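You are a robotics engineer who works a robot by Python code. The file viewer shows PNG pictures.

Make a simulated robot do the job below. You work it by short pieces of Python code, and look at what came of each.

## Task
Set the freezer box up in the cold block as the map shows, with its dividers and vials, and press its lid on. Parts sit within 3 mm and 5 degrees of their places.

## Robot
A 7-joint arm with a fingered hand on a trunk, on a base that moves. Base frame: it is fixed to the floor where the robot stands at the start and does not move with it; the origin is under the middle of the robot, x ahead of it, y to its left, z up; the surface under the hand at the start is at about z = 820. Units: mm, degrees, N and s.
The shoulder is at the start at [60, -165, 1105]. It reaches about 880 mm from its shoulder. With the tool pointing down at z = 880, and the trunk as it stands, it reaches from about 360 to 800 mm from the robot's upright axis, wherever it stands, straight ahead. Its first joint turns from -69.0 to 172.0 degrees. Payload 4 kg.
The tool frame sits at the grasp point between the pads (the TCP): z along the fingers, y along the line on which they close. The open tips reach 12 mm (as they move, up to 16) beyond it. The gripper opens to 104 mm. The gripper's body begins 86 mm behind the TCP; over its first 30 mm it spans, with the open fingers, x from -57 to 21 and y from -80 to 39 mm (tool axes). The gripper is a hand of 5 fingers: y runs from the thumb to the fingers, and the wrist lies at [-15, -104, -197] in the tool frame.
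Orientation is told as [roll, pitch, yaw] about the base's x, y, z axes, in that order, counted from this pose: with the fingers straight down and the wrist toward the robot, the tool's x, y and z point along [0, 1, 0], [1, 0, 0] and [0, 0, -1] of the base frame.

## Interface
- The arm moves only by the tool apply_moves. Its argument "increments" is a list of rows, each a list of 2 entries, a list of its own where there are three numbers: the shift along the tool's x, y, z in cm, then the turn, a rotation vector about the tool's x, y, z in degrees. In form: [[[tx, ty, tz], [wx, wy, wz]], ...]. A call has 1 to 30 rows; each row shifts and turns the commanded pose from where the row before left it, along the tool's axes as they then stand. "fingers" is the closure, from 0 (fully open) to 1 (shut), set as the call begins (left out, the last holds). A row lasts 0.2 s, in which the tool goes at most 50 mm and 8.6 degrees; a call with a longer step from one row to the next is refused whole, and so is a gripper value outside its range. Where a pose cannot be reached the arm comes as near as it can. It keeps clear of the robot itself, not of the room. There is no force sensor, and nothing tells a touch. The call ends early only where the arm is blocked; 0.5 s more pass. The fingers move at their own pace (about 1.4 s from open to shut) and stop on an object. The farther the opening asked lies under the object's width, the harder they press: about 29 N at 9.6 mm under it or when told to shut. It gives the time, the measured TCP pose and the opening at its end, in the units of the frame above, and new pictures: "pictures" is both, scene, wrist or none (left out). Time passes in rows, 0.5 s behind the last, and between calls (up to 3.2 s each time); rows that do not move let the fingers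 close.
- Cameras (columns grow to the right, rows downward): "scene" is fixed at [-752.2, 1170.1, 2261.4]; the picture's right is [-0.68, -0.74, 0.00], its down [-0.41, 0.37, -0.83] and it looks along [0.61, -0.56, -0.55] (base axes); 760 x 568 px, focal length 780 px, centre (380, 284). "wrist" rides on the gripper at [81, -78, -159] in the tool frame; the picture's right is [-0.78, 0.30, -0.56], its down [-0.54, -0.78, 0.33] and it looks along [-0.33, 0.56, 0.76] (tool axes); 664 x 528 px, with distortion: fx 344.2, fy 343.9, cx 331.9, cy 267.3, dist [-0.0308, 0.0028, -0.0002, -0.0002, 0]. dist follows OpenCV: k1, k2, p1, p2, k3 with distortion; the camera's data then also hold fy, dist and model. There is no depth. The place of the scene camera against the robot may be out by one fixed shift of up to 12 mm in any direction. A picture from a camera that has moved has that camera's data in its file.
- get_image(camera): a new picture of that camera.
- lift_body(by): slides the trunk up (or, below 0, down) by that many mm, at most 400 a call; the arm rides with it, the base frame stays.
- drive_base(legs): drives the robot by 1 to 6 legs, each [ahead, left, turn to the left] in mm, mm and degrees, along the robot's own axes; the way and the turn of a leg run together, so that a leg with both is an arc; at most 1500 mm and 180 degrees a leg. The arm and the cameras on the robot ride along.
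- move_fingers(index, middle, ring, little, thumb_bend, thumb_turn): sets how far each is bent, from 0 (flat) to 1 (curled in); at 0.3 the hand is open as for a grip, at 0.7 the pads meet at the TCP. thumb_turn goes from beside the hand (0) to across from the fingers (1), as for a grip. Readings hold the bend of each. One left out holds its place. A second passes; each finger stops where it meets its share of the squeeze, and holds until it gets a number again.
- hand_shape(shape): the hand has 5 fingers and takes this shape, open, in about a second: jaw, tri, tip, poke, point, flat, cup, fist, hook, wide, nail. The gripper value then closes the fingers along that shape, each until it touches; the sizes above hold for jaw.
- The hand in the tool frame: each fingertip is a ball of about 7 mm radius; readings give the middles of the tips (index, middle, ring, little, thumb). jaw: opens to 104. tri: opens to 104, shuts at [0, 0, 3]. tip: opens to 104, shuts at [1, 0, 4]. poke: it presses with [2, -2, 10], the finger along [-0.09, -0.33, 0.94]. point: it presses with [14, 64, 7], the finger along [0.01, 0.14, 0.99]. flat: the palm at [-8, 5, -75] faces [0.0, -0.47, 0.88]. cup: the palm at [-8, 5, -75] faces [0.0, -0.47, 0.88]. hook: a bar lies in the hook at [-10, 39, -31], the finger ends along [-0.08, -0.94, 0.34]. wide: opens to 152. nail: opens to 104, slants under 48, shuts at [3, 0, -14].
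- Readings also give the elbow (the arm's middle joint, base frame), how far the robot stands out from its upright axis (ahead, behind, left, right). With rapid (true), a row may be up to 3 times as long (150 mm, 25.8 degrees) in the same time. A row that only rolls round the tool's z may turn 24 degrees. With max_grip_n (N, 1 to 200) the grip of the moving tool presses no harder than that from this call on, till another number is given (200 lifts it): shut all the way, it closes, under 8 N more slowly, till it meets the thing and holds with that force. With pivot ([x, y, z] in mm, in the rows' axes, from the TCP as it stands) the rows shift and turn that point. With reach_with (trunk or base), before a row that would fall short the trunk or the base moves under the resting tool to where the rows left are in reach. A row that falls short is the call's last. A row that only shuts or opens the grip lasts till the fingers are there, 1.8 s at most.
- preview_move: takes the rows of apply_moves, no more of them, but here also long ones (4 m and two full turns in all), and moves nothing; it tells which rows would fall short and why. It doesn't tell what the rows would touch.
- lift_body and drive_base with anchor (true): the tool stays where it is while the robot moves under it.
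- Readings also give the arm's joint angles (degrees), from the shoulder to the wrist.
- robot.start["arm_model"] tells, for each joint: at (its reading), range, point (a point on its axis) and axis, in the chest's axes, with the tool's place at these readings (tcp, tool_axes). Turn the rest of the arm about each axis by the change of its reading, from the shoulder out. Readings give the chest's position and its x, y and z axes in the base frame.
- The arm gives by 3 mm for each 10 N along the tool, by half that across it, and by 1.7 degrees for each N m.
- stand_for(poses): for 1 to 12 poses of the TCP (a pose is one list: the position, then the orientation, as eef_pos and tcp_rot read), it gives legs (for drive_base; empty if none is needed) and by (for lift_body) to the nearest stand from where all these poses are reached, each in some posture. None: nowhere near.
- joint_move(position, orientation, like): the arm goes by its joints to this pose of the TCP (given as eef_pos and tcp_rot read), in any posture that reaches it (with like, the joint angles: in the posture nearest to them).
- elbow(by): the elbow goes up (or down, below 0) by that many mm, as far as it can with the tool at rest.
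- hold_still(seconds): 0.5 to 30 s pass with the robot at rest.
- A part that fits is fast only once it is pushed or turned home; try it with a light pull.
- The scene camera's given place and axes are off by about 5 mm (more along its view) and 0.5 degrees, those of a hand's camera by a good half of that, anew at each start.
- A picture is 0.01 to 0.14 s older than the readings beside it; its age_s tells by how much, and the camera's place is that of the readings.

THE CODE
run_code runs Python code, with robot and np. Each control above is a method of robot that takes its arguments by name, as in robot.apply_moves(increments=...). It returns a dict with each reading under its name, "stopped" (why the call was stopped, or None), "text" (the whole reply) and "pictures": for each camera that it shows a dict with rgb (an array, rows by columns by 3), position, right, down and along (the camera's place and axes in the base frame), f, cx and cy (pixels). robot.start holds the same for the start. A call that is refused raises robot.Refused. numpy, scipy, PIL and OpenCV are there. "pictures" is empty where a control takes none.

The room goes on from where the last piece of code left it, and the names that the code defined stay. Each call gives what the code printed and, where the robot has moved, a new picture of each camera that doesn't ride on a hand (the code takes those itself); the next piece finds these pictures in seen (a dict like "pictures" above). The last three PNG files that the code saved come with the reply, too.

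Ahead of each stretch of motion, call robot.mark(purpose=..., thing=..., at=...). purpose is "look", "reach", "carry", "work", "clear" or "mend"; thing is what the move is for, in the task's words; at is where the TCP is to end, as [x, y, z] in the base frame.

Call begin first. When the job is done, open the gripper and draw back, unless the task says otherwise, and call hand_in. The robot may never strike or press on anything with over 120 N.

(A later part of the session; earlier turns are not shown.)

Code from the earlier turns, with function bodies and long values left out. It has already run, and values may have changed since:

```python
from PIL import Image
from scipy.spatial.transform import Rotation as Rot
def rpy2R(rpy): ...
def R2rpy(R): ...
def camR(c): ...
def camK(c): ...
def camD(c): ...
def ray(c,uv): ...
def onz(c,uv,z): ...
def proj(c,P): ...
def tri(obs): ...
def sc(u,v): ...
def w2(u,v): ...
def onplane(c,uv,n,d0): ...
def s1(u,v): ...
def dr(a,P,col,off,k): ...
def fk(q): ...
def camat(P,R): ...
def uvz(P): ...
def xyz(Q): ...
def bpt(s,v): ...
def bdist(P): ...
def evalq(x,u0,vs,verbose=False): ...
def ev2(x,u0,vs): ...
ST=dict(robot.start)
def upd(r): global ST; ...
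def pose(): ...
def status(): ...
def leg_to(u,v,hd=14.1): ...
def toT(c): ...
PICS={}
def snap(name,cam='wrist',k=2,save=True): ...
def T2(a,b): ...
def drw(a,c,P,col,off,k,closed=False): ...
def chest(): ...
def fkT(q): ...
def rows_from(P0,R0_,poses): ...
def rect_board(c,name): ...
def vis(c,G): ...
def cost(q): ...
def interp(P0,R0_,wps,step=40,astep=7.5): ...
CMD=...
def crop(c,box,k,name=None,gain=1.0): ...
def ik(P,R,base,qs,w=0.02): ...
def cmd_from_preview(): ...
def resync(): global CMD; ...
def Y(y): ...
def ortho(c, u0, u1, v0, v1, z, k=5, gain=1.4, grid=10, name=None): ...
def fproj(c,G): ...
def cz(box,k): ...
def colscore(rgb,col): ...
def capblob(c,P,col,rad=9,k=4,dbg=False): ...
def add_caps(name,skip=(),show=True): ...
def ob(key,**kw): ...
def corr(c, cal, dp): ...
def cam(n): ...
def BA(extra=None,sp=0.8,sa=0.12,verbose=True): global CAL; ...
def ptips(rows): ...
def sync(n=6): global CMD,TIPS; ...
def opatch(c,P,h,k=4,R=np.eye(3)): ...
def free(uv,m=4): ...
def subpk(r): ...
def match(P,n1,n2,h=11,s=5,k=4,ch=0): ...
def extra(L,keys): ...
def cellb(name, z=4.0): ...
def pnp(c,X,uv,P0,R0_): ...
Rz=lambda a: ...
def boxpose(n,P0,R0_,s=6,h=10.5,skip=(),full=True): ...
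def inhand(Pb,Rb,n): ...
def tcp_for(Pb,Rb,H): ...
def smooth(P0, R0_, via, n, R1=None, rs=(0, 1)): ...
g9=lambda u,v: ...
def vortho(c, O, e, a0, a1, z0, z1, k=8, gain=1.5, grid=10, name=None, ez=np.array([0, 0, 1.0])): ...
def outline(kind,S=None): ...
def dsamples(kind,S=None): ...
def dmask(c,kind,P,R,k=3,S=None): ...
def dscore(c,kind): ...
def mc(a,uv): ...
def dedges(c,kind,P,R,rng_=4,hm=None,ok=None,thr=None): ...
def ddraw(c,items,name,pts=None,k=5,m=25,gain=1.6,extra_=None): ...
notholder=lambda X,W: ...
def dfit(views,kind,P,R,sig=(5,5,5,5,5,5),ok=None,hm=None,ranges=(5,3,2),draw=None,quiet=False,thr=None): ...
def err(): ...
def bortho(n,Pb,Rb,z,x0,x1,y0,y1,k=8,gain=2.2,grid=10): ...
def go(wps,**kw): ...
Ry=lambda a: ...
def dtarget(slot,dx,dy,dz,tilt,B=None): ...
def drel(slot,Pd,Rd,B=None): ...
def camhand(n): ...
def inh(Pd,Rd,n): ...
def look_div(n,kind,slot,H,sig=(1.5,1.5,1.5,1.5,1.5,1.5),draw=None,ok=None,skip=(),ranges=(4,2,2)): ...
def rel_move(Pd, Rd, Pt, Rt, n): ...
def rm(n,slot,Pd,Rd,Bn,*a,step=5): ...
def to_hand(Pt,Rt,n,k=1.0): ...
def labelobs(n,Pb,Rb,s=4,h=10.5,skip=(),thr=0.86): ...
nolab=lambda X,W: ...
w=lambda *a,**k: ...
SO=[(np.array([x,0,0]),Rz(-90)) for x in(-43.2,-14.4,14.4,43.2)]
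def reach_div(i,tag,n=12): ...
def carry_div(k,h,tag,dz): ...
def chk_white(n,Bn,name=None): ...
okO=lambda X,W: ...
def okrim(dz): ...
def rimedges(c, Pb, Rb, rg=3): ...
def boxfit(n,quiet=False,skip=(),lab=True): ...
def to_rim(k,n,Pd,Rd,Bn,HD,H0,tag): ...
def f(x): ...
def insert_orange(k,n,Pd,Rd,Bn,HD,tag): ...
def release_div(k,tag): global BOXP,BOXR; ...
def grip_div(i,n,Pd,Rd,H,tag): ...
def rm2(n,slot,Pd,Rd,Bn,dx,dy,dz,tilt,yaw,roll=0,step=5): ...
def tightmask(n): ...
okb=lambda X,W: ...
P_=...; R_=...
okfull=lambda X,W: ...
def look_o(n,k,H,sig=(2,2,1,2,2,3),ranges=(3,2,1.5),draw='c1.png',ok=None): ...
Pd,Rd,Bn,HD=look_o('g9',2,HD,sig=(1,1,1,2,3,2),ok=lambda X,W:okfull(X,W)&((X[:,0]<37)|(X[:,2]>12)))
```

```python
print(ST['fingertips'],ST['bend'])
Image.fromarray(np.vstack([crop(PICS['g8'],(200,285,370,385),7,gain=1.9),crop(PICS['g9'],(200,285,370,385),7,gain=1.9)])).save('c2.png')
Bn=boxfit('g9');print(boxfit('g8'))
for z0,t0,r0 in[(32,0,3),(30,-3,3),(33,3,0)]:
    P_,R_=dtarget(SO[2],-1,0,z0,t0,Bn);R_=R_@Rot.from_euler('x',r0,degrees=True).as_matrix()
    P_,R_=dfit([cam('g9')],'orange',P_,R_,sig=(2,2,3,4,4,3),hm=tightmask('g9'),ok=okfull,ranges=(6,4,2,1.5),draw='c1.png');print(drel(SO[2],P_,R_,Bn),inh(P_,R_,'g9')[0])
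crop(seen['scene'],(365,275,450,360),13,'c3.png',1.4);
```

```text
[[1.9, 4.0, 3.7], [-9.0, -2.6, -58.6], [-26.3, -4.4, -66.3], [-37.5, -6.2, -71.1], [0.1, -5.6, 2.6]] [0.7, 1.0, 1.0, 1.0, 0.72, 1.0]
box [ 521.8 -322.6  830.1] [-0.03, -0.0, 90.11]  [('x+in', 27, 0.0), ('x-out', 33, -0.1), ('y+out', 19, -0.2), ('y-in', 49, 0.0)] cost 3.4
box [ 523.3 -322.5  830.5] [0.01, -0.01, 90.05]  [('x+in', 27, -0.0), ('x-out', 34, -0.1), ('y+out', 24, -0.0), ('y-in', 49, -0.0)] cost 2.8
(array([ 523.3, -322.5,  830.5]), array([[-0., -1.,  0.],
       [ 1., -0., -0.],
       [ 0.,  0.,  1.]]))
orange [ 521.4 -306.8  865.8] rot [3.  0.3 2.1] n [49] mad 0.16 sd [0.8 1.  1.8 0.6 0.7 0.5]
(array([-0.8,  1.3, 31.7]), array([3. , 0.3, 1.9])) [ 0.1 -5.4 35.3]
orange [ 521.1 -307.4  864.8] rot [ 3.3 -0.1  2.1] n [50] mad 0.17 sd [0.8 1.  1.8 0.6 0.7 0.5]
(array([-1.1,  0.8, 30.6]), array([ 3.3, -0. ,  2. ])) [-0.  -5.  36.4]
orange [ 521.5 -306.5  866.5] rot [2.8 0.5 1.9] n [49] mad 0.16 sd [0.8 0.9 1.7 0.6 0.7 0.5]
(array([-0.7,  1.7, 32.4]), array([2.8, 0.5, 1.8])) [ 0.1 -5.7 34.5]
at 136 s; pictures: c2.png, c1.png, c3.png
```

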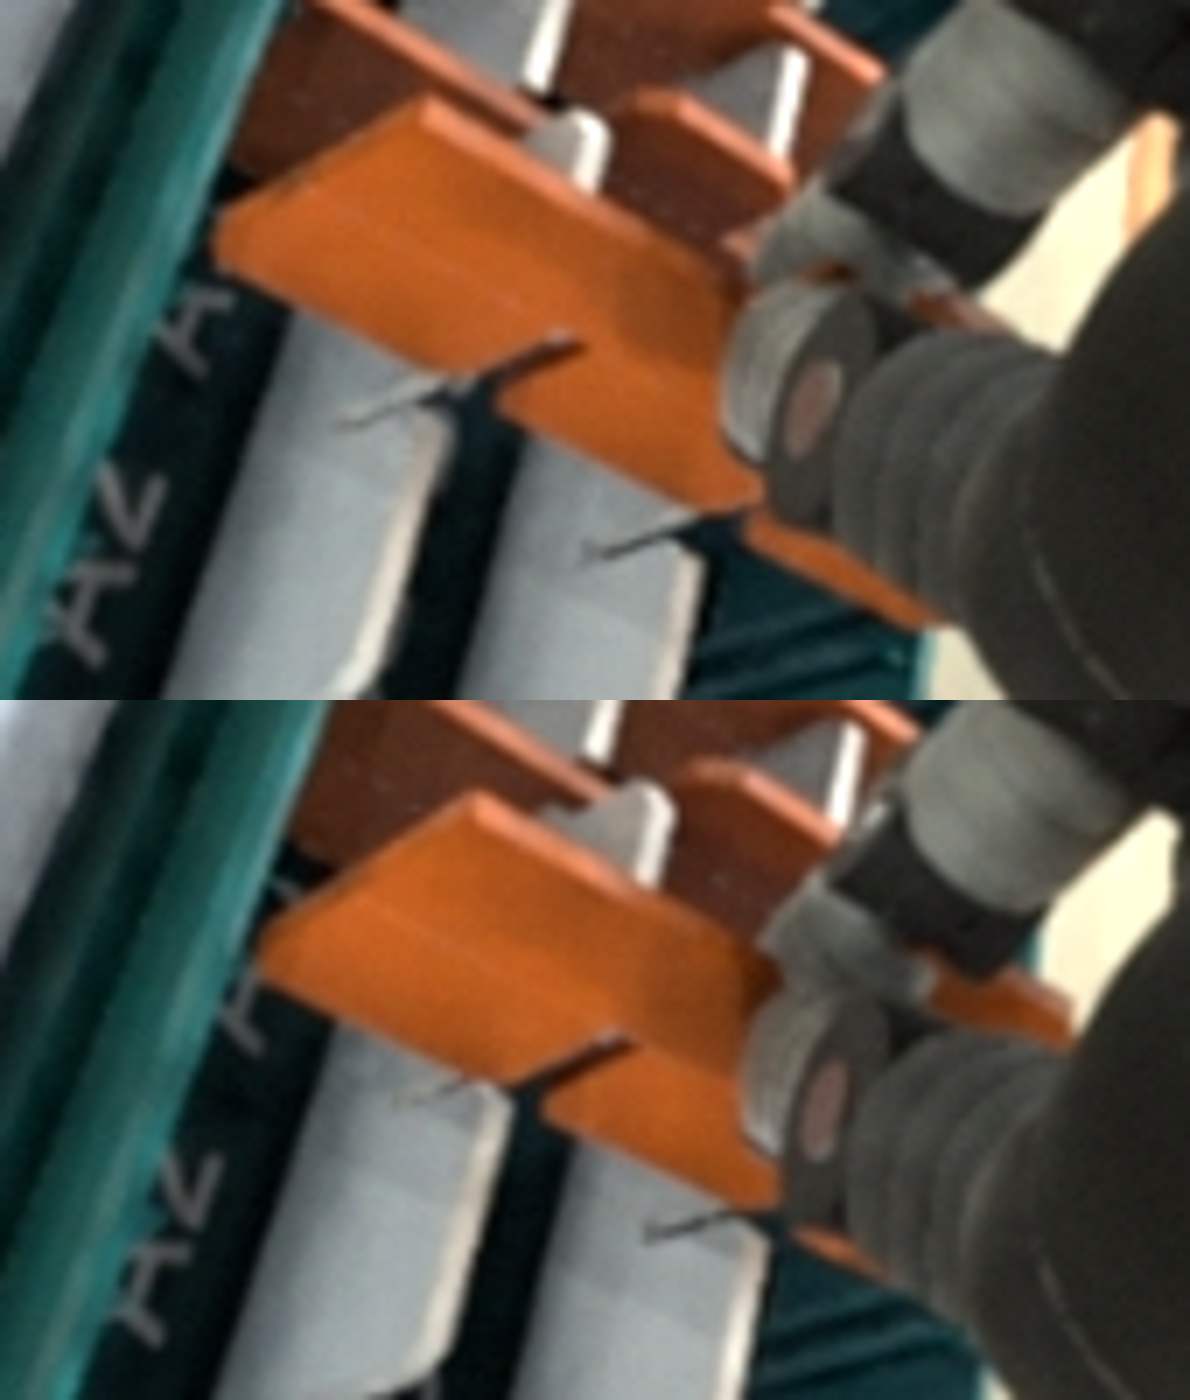

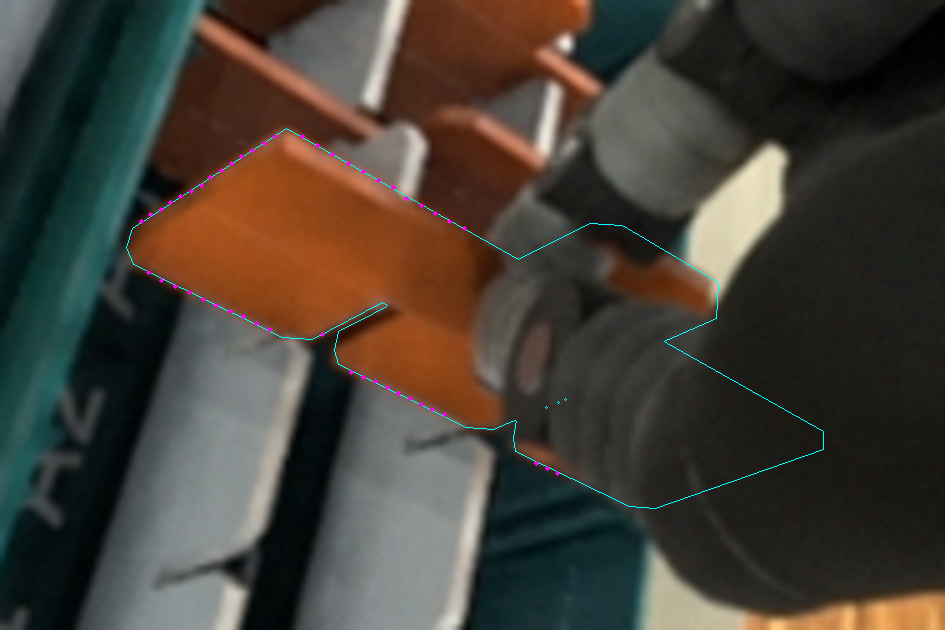

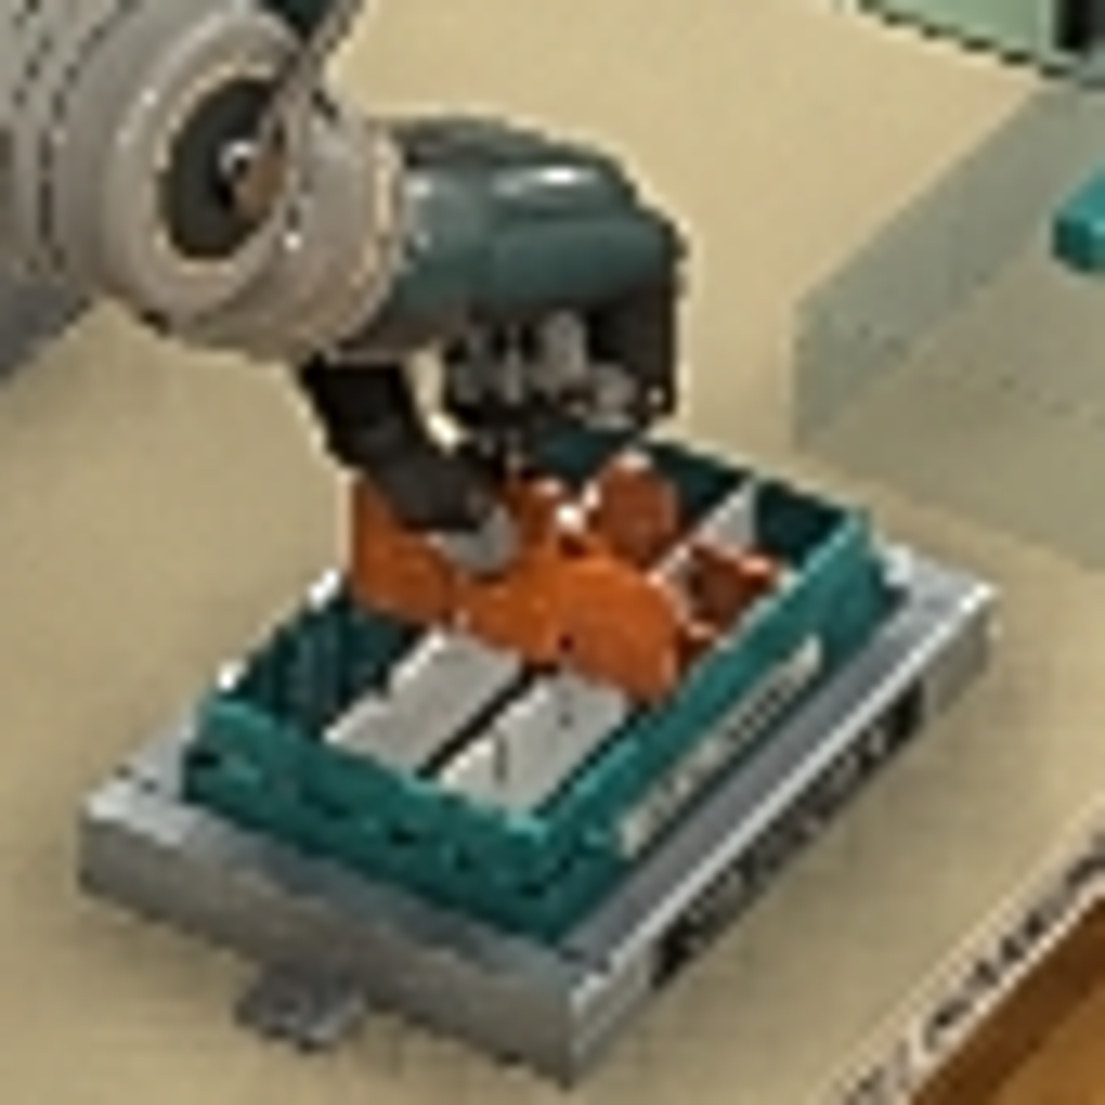

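```python
Pd,Rd=dfit([cam('g9')],'orange',*[dtarget(SO[2],-0.8,1.3,31.6,0.3,Bn)[0],R_],sig=(2,2,.5,4,4,3),hm=tightmask('g9'),ok=okfull,ranges=(3,2,1.5));HD=inh(Pd,Rd,'g9')
robot.mark(purpose='mend',thing='orange divider',at=xyz(CMD[0]+[0,0,4]).tolist())
go([(CMD[0]+[0,0,3],CMD[1],5),(CMD[0]+[0.3,-1.0,5],CMD[1],5)])
snap('g10',save=False);print(np.array(ST['fingertips'])[[0,4]].tolist());Pd,Rd,Bn,HD=look_o('g10',2,HD,sig=(2,2,1,3,3,3),ranges=(5,3,2,1.5))
print('tips in divider frame',(np.array(ST['fingertips'])[[0,4]]-HD[0])@HD[1])
```

```text
orange [ 521.4 -306.9  865.8] rot [3.1 0.1 2.2] n [49] mad 0.16 sd [0.5 0.3 0.5 0.3 0.7 0.5]
t 136.4 TCP [ 526.1 -309.1  904.5] rpy [ -7.5  -9.8 -93.6] err [ 1.7 -0.2 -0.7] [ 0.3  0.4 -0.1] grip 0.0 q [105, -1, -119, 94, -68, 108, -2]
[[1.5, 3.8, 3.2], [0.1, -5.6, 2.6]]
orange [ 523.1 -308.   867.6] rot [2.1 0.1 1.5] n [50] mad 0.17 sd [0.5 0.5 0.9 0.4 0.6 0.5]
rel [-0.1  0.2 34. ] [2.1 0.1 1.5] in hand [ 0.9 -5.8 35.3] moved [-0.9 -0.  -0.7] ends [[41.8, 1.3, 34.0], [-42.0, -0.9, 34.1]]
tips in divider frame [[ 4.2 -3.3 33. ]
 [ 3.8  6.2 31.9]]
at 136 s; pictures: scene, c1.png
```

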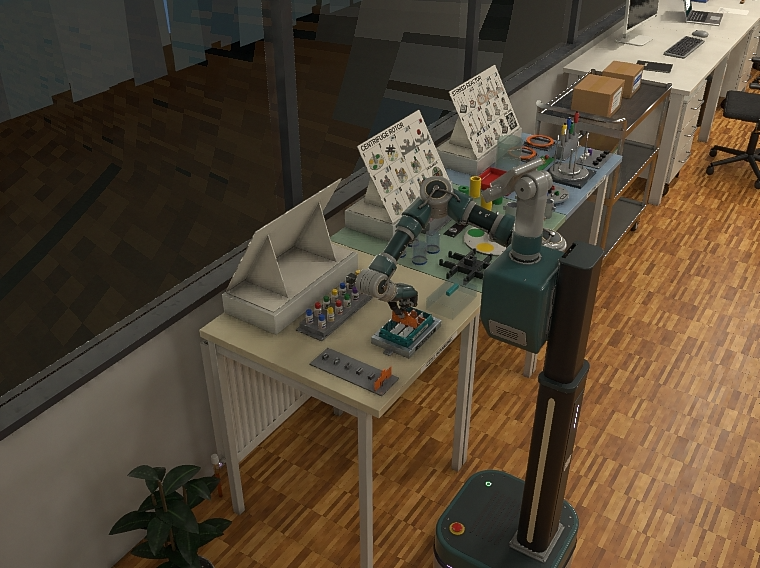

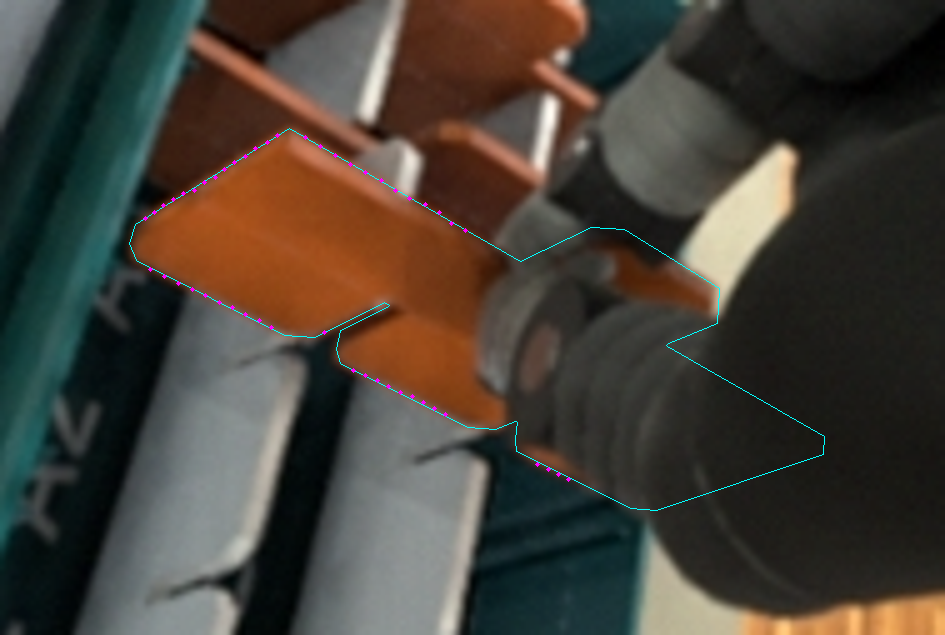

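```python
robot.mark(purpose='carry',thing='orange divider',at=xyz([524,-308,885]).tolist())
go([rm2('g10',SO[2],Pd,Rd,Bn,0.1,-0.7,33.3,0,-0.3,2.1),rm2('g10',SO[2],Pd,Rd,Bn,0.1,-0.7,29.5,0,-0.3,2.1,step=2)])
snap('g11',save=False);print(np.array(ST['fingertips'])[[0,4]].tolist());Pd,Rd,Bn,HD=look_o('g11',2,HD,sig=(2,2,1,3,3,3),ranges=(5,3,2,1.5),ok=lambda X,W:okfull(X,W)&((X[:,0]<37)|(X[:,2]>8)))
```

```text
t 137.6 TCP [ 524.9 -308.4  899.2] rpy [ -7.4  -9.9 -95.3] err [ 0.4  1.5 -1.5] [0.2 0.4 0. ] grip 0.0 q [104, -1, -119, 93, -68, 107, -1]
[[1.5, 3.8, 3.2], [0.1, -5.6, 2.6]]
orange [ 523.  -307.2  862.4] rot [ 2.2 -0.4 -0.5] n [47] mad 0.14 sd [0.6 0.5 0.9 0.4 0.7 0.5]
rel [-0.2  0.2 29.2] [ 2.2 -0.4 -0.6] in hand [ 1.1 -5.8 35.3] moved [ 0.1 -0.5 -0.2] ends [[41.7, -0.2, 29.5], [-42.1, 0.6, 28.8]]
at 138 s; pictures: scene, c1.png
```

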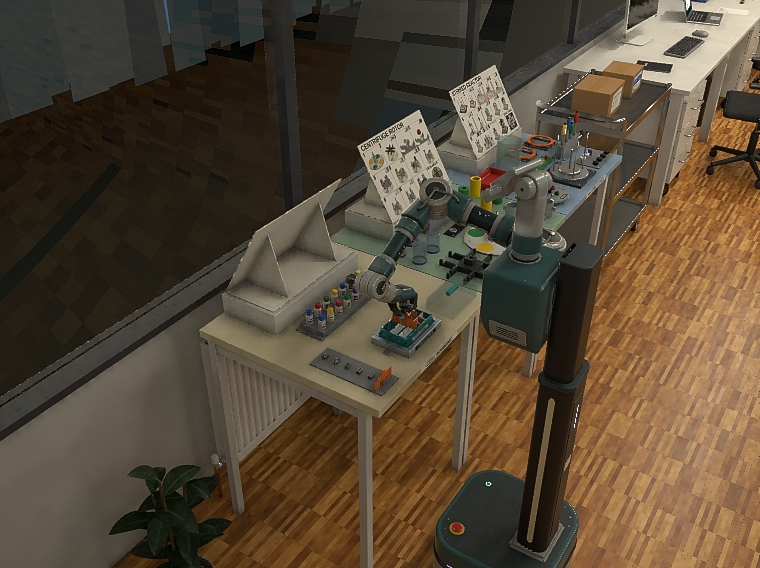

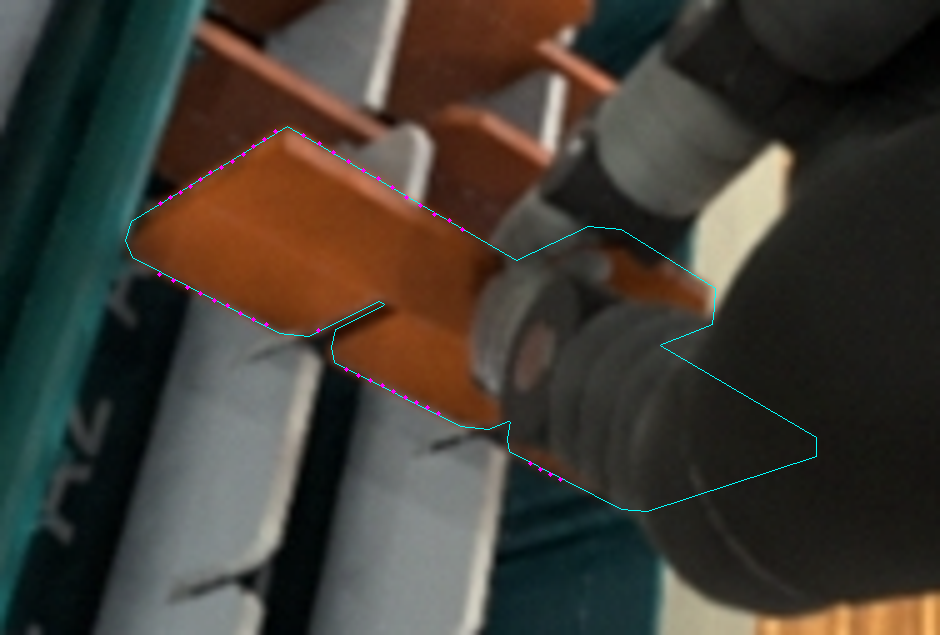

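```python
go([rm2('g11',SO[2],Pd,Rd,Bn,0,0.1,21,-0.2,-0.3,1.2,step=4),rm2('g11',SO[2],Pd,Rd,Bn,0,0,12,0,-0.3,0.7,step=4)])
snap('g12',save=False);print(np.array(ST['fingertips'])[[0,4]].tolist());Pd,Rd,Bn,HD=look_o('g12',2,HD,sig=(1,1,1.5,2,2,2),ranges=(5,3,2),ok=lambda X,W:okrim(12)(X,W)&(X[:,0]>12))
```

```text
t 139.2 TCP [ 524.2 -309.   883.1] rpy [ -7.7 -11.3 -95. ] err [-0.8  0.1 -0.4] [ 0.3  0.4 -0. ] grip 0.0 q [100, -1, -118, 92, -71, 110, 0]
[[1.5, 3.8, 3.2], [1.2, -7.2, 2.5]]
orange [ 521.  -307.4  845.2] rot [ 0.5  0.2 -0.3] n [16] mad 0.06 sd [0.8 0.8 1.2 1.6 1.1 1. ]
rel [-0.8 -0.6 11.4] [ 0.5  0.3 -0.6] in hand [ 1.1 -6.  35.6] moved [-0.3  0.1 -0.3] ends [[41.1, -1.0, 11.2], [-42.7, -0.1, 11.6]]
at 139 s; pictures: scene, c1.png
```

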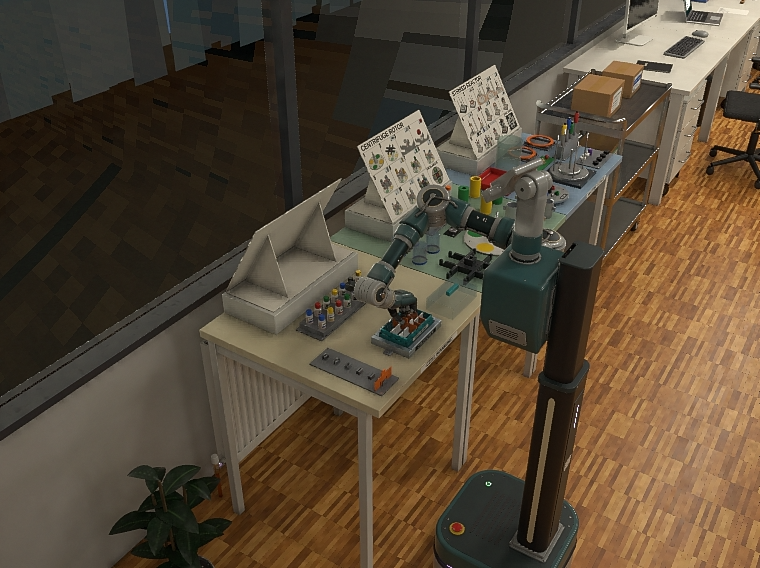

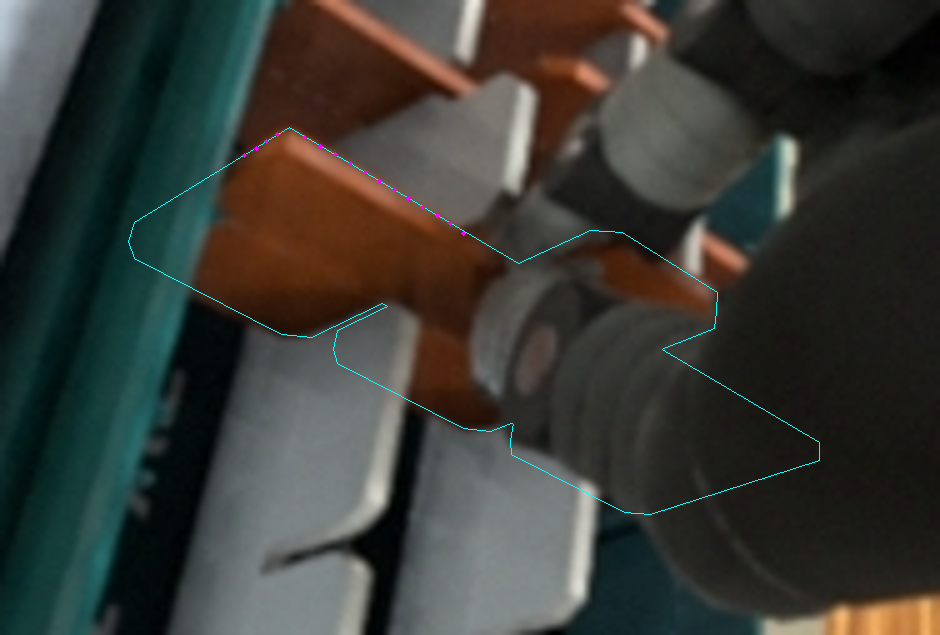

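```python
go([(CMD[0]+[0.3,0.2,-8],CMD[1],4)])
release_div(2,'g13')
```

```text
t 140.4 TCP [ 524.6 -307.8  874.7] rpy [ -7.7 -11.3 -95. ] err [-0.7  1.1 -0.8] [ 0.3  0.4 -0. ] grip 0.0 q [100, -2, -119, 91, -71, 109, 0]
t 141.9 TCP [ 524.9 -307.5  874.4] rpy [ -7.7 -11.3 -95. ] err [-0.4  1.4 -1.1] [ 0.3  0.4 -0. ] grip 13.7 q [100, -2, -119, 91, -71, 109, 0]
t 142.8 TCP [ 522.6 -307.1  904.6] rpy [ -7.7 -11.3 -95. ] err [-2.7  1.9 -0.9] [ 0.3  0.4 -0. ] grip 14.6 q [105, -1, -118, 93, -67, 110, -1]
box [ 521.8 -322.5  829.2] [-0.05, -0.01, 90.19]  [('x+in', 27, 0.0), ('x-out', 35, -0.2), ('y+out', 20, -0.3), ('y-in', 49, 0.0)] cost 5.3
orange [ 522.4 -308.2  834.2] rot [ 0.4 -0.2 -0.1] n [21] mad 0.15 sd [0.5 0.4 1.1 0.8 1.  0.6]
rel [ 0.1 -0.1  1. ] [ 0.4 -0.1 -0.3]
at 143 s; pictures: scene, c3.png
```

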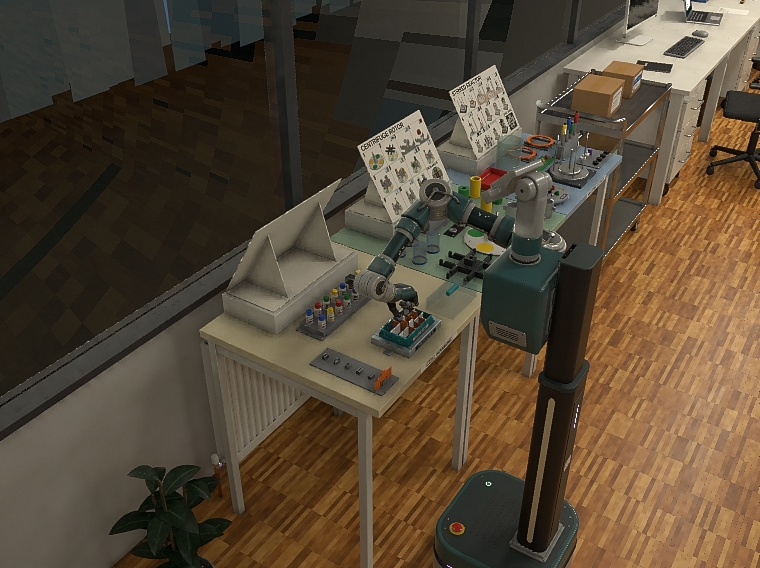

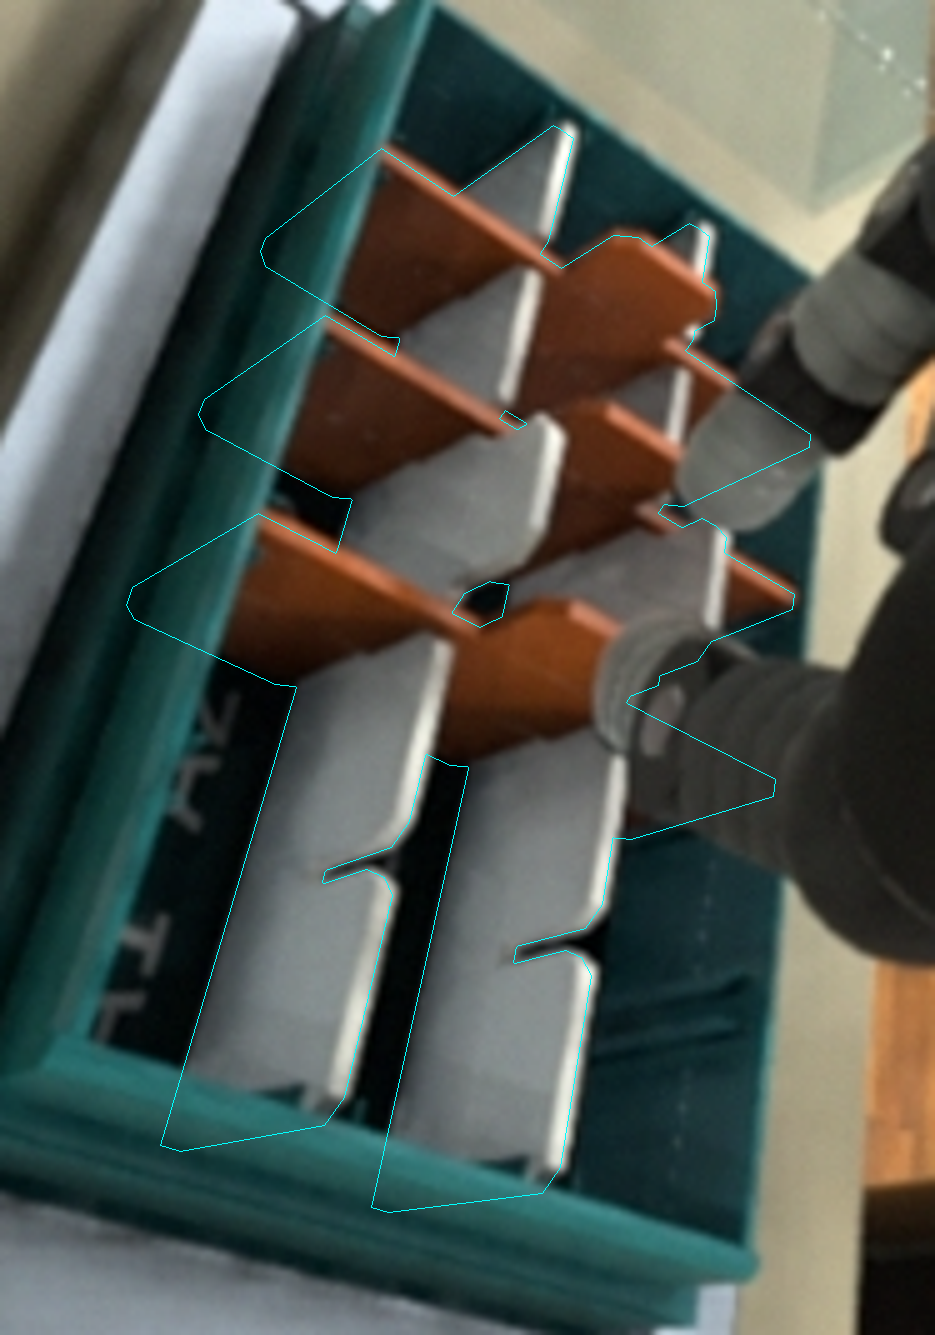

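```python
R_=rpy2R([0,-7,-5]);HO=(np.array([0.9,-5.2,42.6]),R_.T@Rz(90))
Pd,Rd=reach_div(5,'h1',13)
h=grip_div(5,'h1',Pd,Rd,HO,'h2')
H0=carry_div(3,h,'h3',42);print(np.array(ST['fingertips'])[[0,4]].tolist())
Pd,Rd,Bn,HD=look_o('h3',3,H0,sig=(1.5,1.5,.4,2,2,4),ranges=(5,3,2,1.5))
```

```text
t 146.5 TCP [458.  -91.  886.5] rpy [ 0.1 -6.6 -5. ] err [ 2.1  0.9 -1.2] [0.1 0.4 0. ] grip 17.7 q [83, -16, -102, 108, -134, 111, -54]
orange [456.7 -90.2 824.7] rot [ 0.   0.1 89.8] n [47] mad 0.1 sd [0.2 0.2 0.5 0.3 0.2 0.3]
t 147.6 TCP [455.6 -91.1 869.3] rpy [ 0.  -7.2 -5. ] err [0.8 1.4 0.3] [ 0.2  0.2 -0. ] grip 17.7 q [78, -15, -102, 108, -140, 114, -56]
orange [456.4 -90.9 824.5] rot [ 0.   0.  90.1] n [41] mad 0.08 sd [0.4 0.2 0.6 0.3 0.2 0.5]
in hand [ 1.  -5.4 45. ] wanted [ 0.9 -5.2 42.6]
t 148.9 TCP [455.5 -90.9 869.1] rpy [ 0.  -7.2 -5. ] err [0.6 1.7 0.1] [ 0.2  0.2 -0. ] grip 0.1 q [78, -15, -102, 108, -140, 114, -56]
[[2.1, 2.4, 3.5], [-0.5, -10.5, 2.9]]
t 153.8 TCP [ 522.4 -280.7  920.8] rpy [ -0.2  -6.8 -94.9] err [ 1.1 -1.3 -1.9] [0.2 0.2 0.1] grip 0.1 q [104, -2, -112, 96, -72, 110, 7]
[[2.1, 2.4, 3.5], [1.6, -11.5, 3.4]]
orange [ 524.7 -280.3  875.3] rot [-3.8 -0.7  4.1] n [48] mad 0.11 sd [0.4 0.2 0.4 0.3 0.7 0.4]
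rel [ 2.8 -1.1 40.1] [-3.8 -0.7  3.9] in hand [ 2.  -4.9 45.1] moved [-3.8 -0.9  3.9] ends [[44.6, 1.7, 40.6], [-39.1, -4.0, 39.6]]
at 154 s; pictures: scene, c2.png, h3.png, c1.png
```

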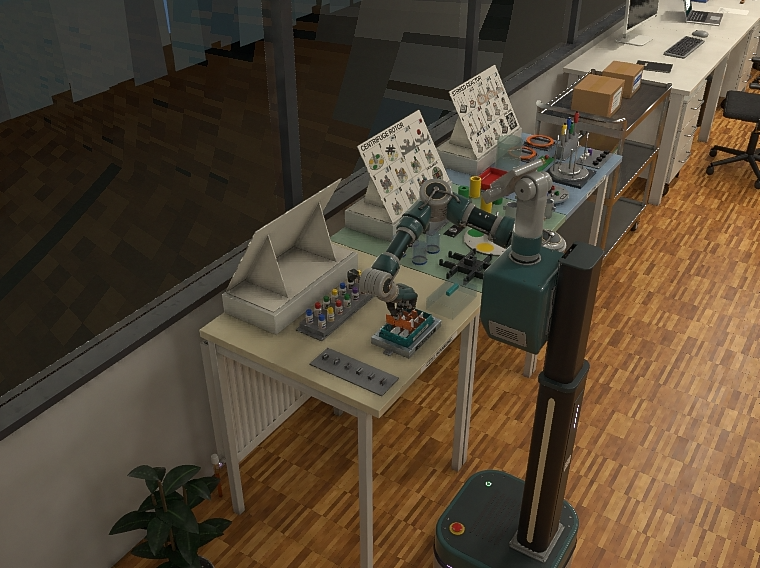

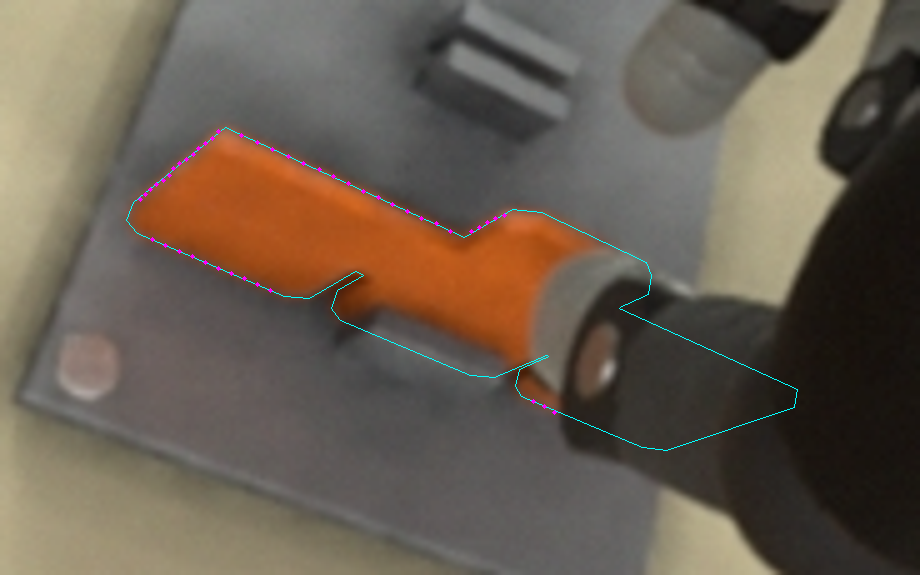

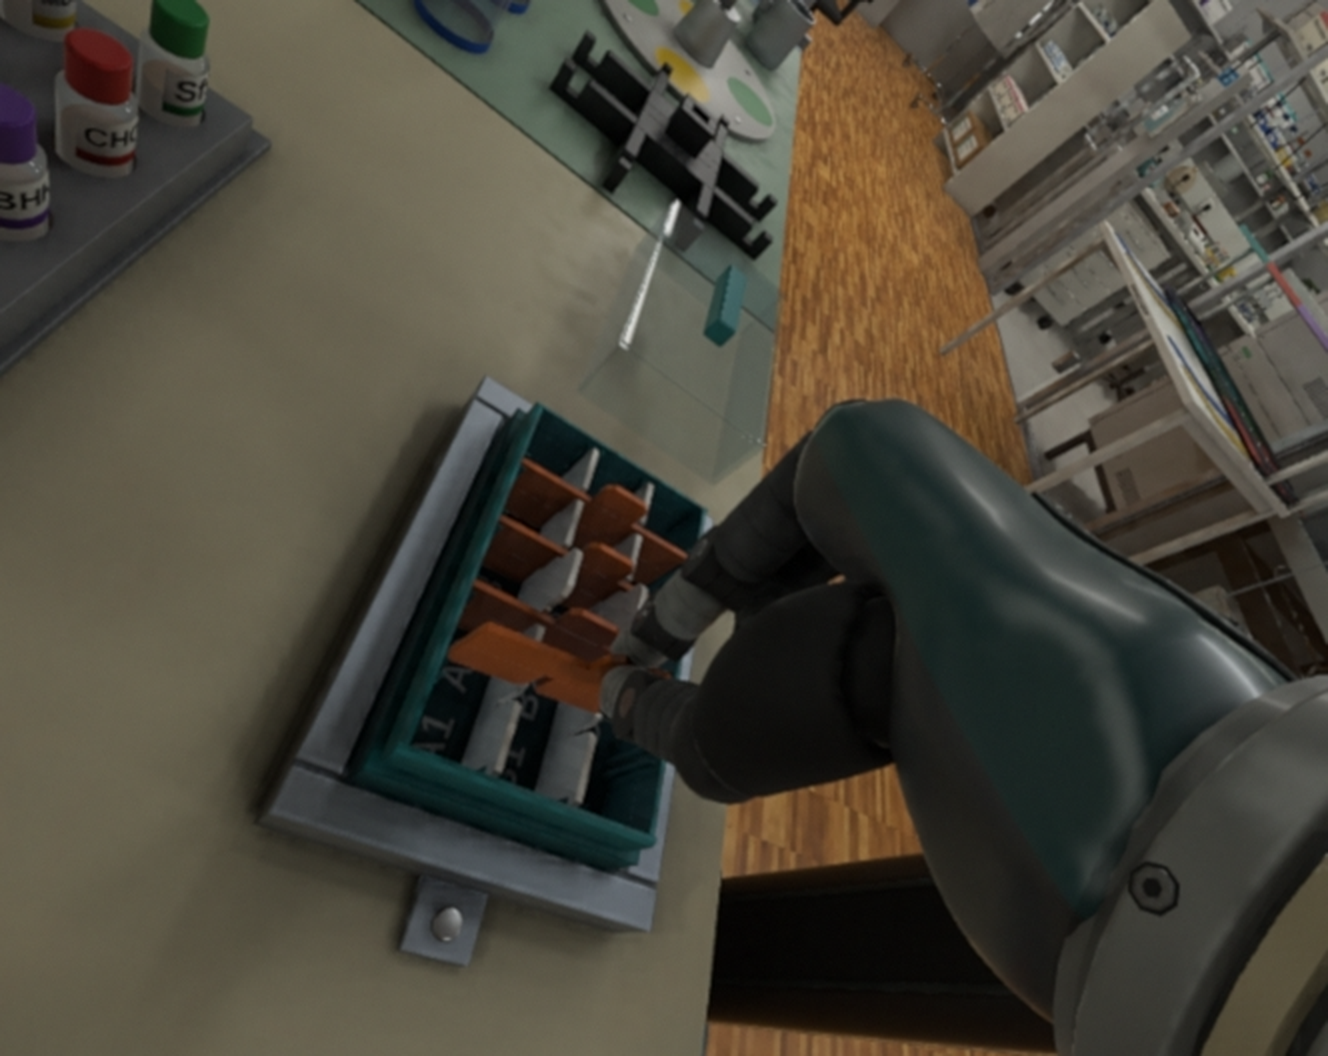

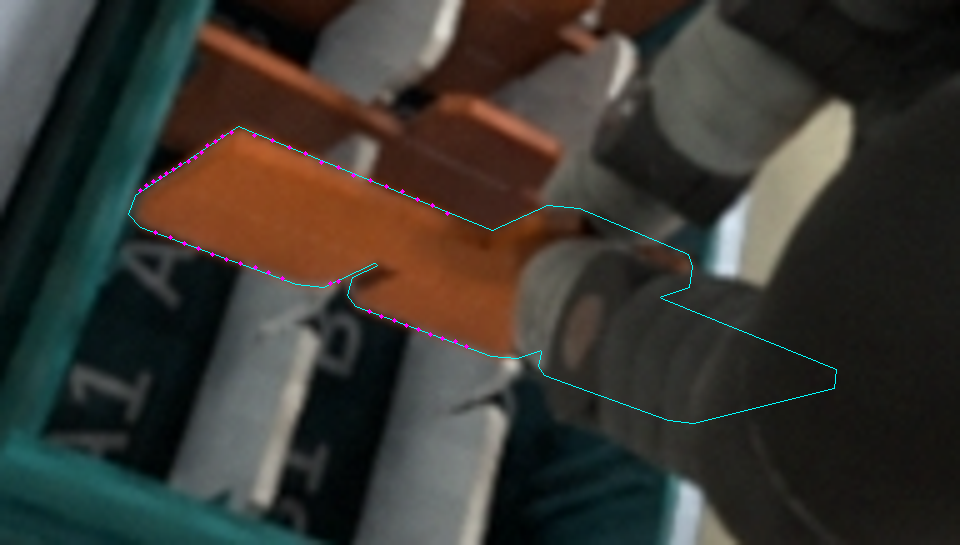

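```python
go([rm2('h3',SO[3],Pd,Rd,Bn,0.6,-0.9,36.5,0,0,0)],astep=3)
snap('h4',save=False);print(np.array(ST['fingertips'])[[0,4]].tolist())
Pd,Rd,Bn,HD=look_o('h4',3,(np.r_[HD[0][:2],H0[0][2]],HD[1]),sig=(1.5,1.5,.4,2,2,4),ranges=(4,3,2,1.5))
```

```text
t 154.6 TCP [ 519.5 -282.8  917.4] rpy [ -1.6  -3.2 -99. ] err [-0.3 -0.7 -1.7] [ 0.2  0.3 -0.3] grip 0.1 q [106, 0, -114, 97, -68, 105, 8]
[[2.1, 2.4, 3.5], [1.6, -11.5, 3.4]]
orange [ 521.8 -279.7  872.3] rot [-0.1  0.7 -0.1] n [49] mad 0.16 sd [0.4 0.2 0.4 0.3 0.7 0.4]
rel [-0.7 -0.7 37.6] [-0.1  0.7 -0.4] in hand [ 1.8 -4.7 45. ] moved [-0.2  0.6 -0.1] ends [[41.1, -0.9, 37.1], [-42.6, -0.4, 38.2]]
at 155 s; pictures: scene, c1.png
```

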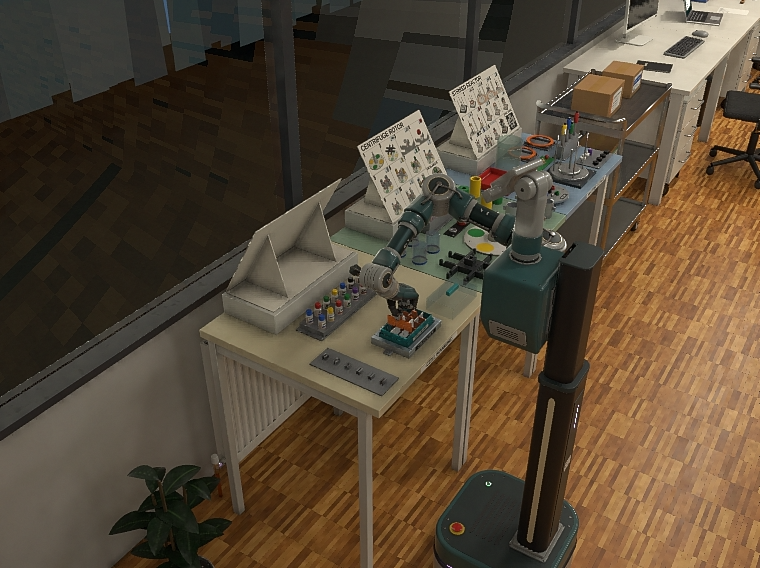

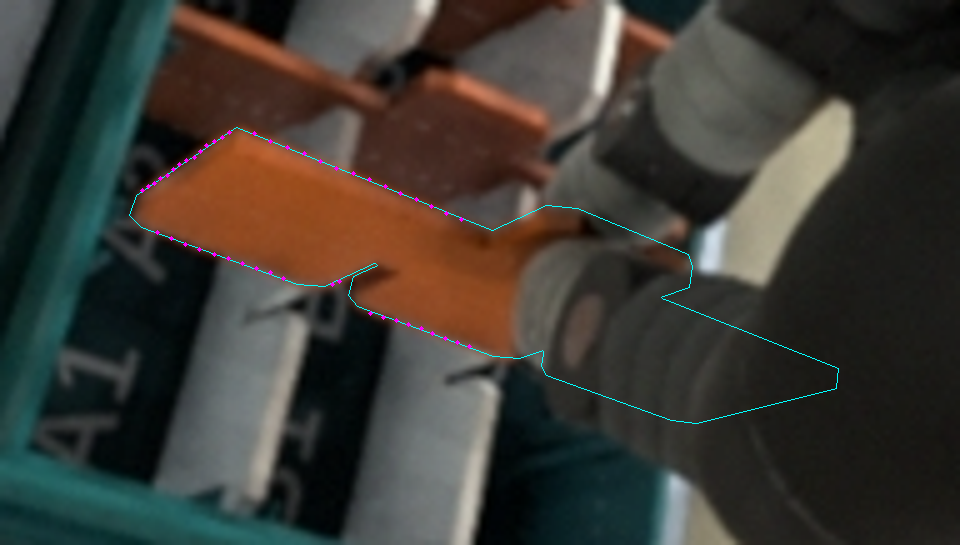

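```python
go([(CMD[0]+[0.2,-0.2,-3.6],CMD[1],2)])
snap('h5',save=False);Pd,Rd,Bn,HD=look_o('h5',3,(np.r_[HD[0][:2],H0[0][2]],HD[1]),sig=(1.5,1.5,.4,2,2,3))
rel,ang=drel(SO[3],Pd,Rd,Bn)
if abs(rel[0])<0.8 and abs(rel[1])+abs(ang[2])*0.73<1.3:
    go([(CMD[0]+[-rel[0]*.4,-max(rel[1],0)*.5,28.5-rel[2]],CMD[1],3)])
    snap('h6',save=False);Pd,Rd,Bn,HD=look_o('h6',3,HD,sig=(2,2,1,3,3,3),ranges=(5,3,2,1.5),ok=lambda X,W:okfull(X,W)&((X[:,0]<37)|(X[:,2]>8)))
```

```text
t 155.3 TCP [ 521.4 -282.6  914.5] rpy [ -1.7  -3.2 -98.9] err [ 1.4 -0.4 -1. ] [ 0.2  0.4 -0.2] grip 0.1 q [106, 0, -114, 97, -68, 105, 8]
orange [ 521.9 -280.5  868.2] rot [-0.1  1.1 -0.4] n [49] mad 0.13 sd [0.4 0.2 0.4 0.3 0.7 0.4]
rel [-0.9 -0.4 34.3] [-0.2  1.1 -0.6] in hand [ 1.5 -4.7 45. ] moved [-0.   0.4 -0.3] ends [[41.0, -0.9, 33.4], [-42.8, 0.1, 35.1]]
at 155 s; pictures: scene, c1.png
```

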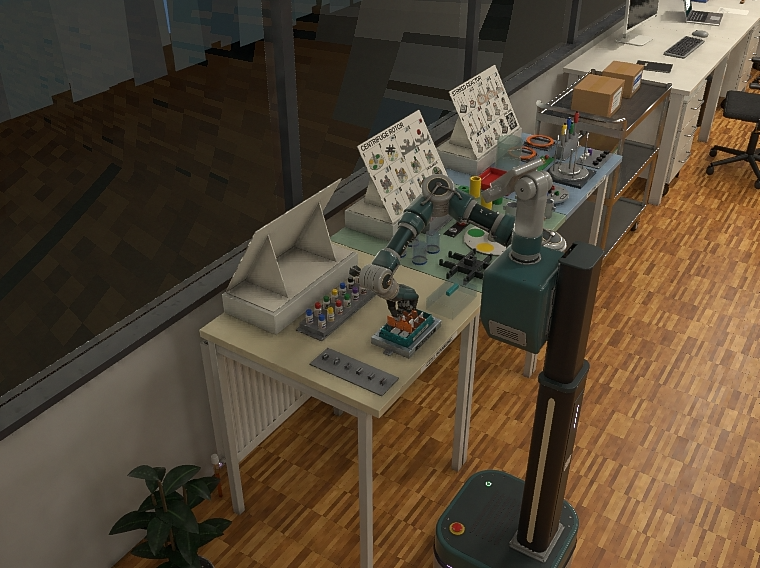

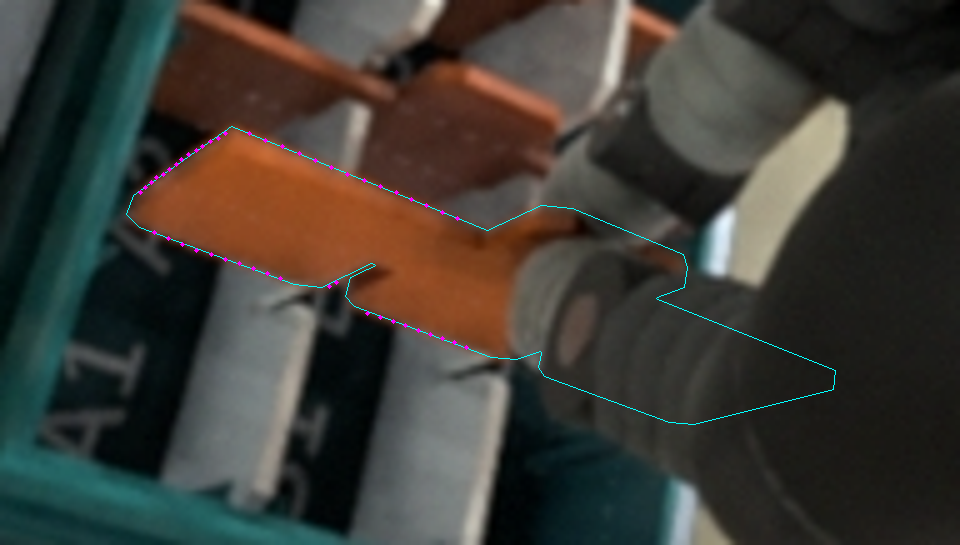

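```python
go([(CMD[0]+[0.8,0,-1.5],CMD[1],3),(CMD[0]+[0.8,0,-6],CMD[1],2.5)])
snap('h6',save=False);Pd,Rd,Bn,HD=look_o('h6',3,HD,sig=(2,2,1,3,3,3),ranges=(5,3,2,1.5),ok=lambda X,W:okfull(X,W)&((X[:,0]<37)|(X[:,2]>8)))
```

```text
t 156.2 TCP [ 519.  -282.5  909.5] rpy [ -1.7  -3.2 -98.9] err [-1.7 -0.3  0. ] [ 0.2  0.4 -0.2] grip 0.1 q [105, 0, -114, 97, -69, 104, 8]
orange [ 522.7 -280.7  862. ] rot [ 0.3  0.7 -0.2] n [46] mad 0.13 sd [0.5 0.3 0.9 0.3 0.8 0.4]
rel [ 0.6 -0.2 28.3] [ 0.2  0.7 -0.7] in hand [ 2.  -5.1 45. ] moved [ 0.5 -0.4  0.1] ends [[42.5, -0.7, 27.7], [-41.3, 0.4, 28.8]]
at 156 s; pictures: scene, c1.png
```

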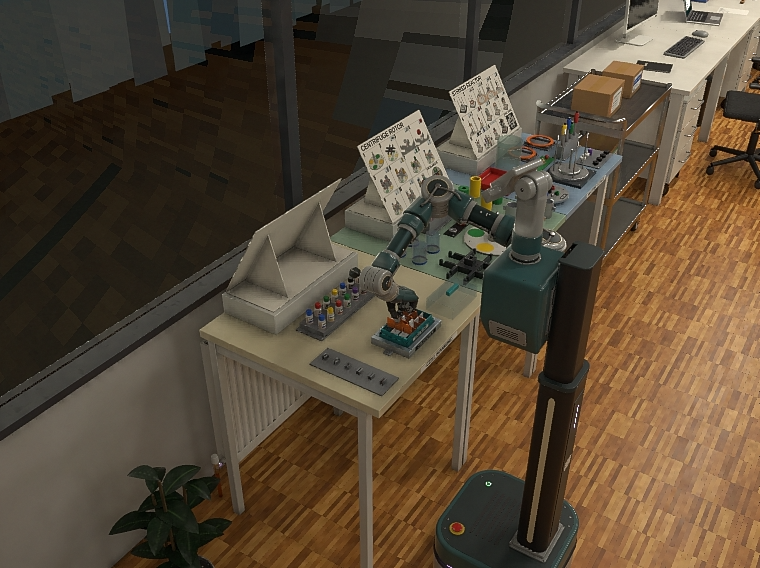

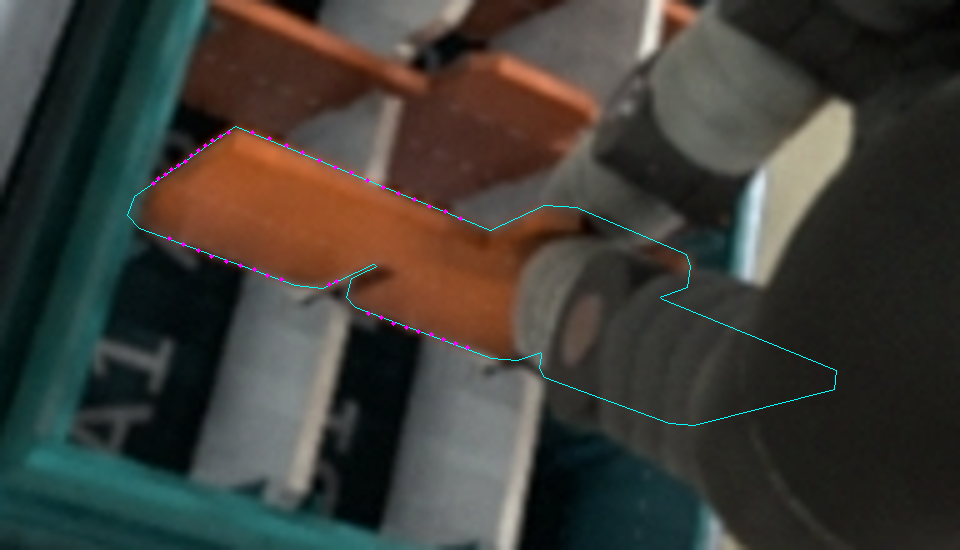

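```python
go([(CMD[0]+[-0.3,-0.2,-22],CMD[1],5.5),(CMD[0]+[-0.3,-0.2,-28],CMD[1],3)])
snap('h7',save=False);Pd,Rd,Bn,HD=look_o('h7',3,HD,sig=(1,1,1.5,2,2,2),ranges=(5,3,2),ok=lambda X,W:okrim(0)(X,W)&(X[:,0]>12))
if drel(SO[3],Pd,Rd,Bn)[0][2]<4: release_div(3,'h8')
```

```text
t 157.9 TCP [ 518.8 -281.7  880.3] rpy [ -1.7  -3.2 -98.9] err [-1.6  0.8 -1.2] [ 0.2  0.4 -0.2] grip 0.1 q [102, -1, -117, 96, -71, 102, 9]
orange [ 519.9 -279.9  834.7] rot [ 0.4  0.4 -1.3] n [13] mad 0.12 sd [1.  0.8 1.4 1.5 1.8 1. ]
rel [-0.4  0.2 -0.3] [ 0.3  0.4 -1.7] in hand [ 2.  -5.1 45. ] moved [ 0.1 -0.4 -0.9] ends [[41.5, -1.0, -0.6], [-42.3, 1.4, 0.0]]
t 159.6 TCP [ 518.9 -281.7  880. ] rpy [ -1.7  -3.2 -98.9] err [-1.5  0.7 -1.5] [ 0.2  0.4 -0.2] grip 12.8 q [102, -1, -117, 96, -71, 102, 9]
t 160.4 TCP [ 520.8 -282.2  908.7] rpy [ -1.6  -3.2 -98.9] err [ 0.4  0.3 -2.8] [ 0.2  0.3 -0.2] grip 12.7 q [105, 0, -114, 97, -69, 104, 8]
box [ 521.7 -321.8  829.4] [-0.02, -0.07, 90.34]  [('x+in', 27, 0.0), ('x-out', 37, -0.3), ('y+out', 9, -0.1), ('y-in', 49, 0.0)] cost 4.9
orange [ 522.1 -278.6  834.1] rot [ 0.3  0.4 -0.1] n [23] mad 0.1 sd [0.5 0.4 1.6 0.7 1.1 0.5]
rel [ 0.1 -0.2  0.7] [ 0.3  0.4 -0.5]
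at 160 s; pictures: scene, c1.png, c3.png
```

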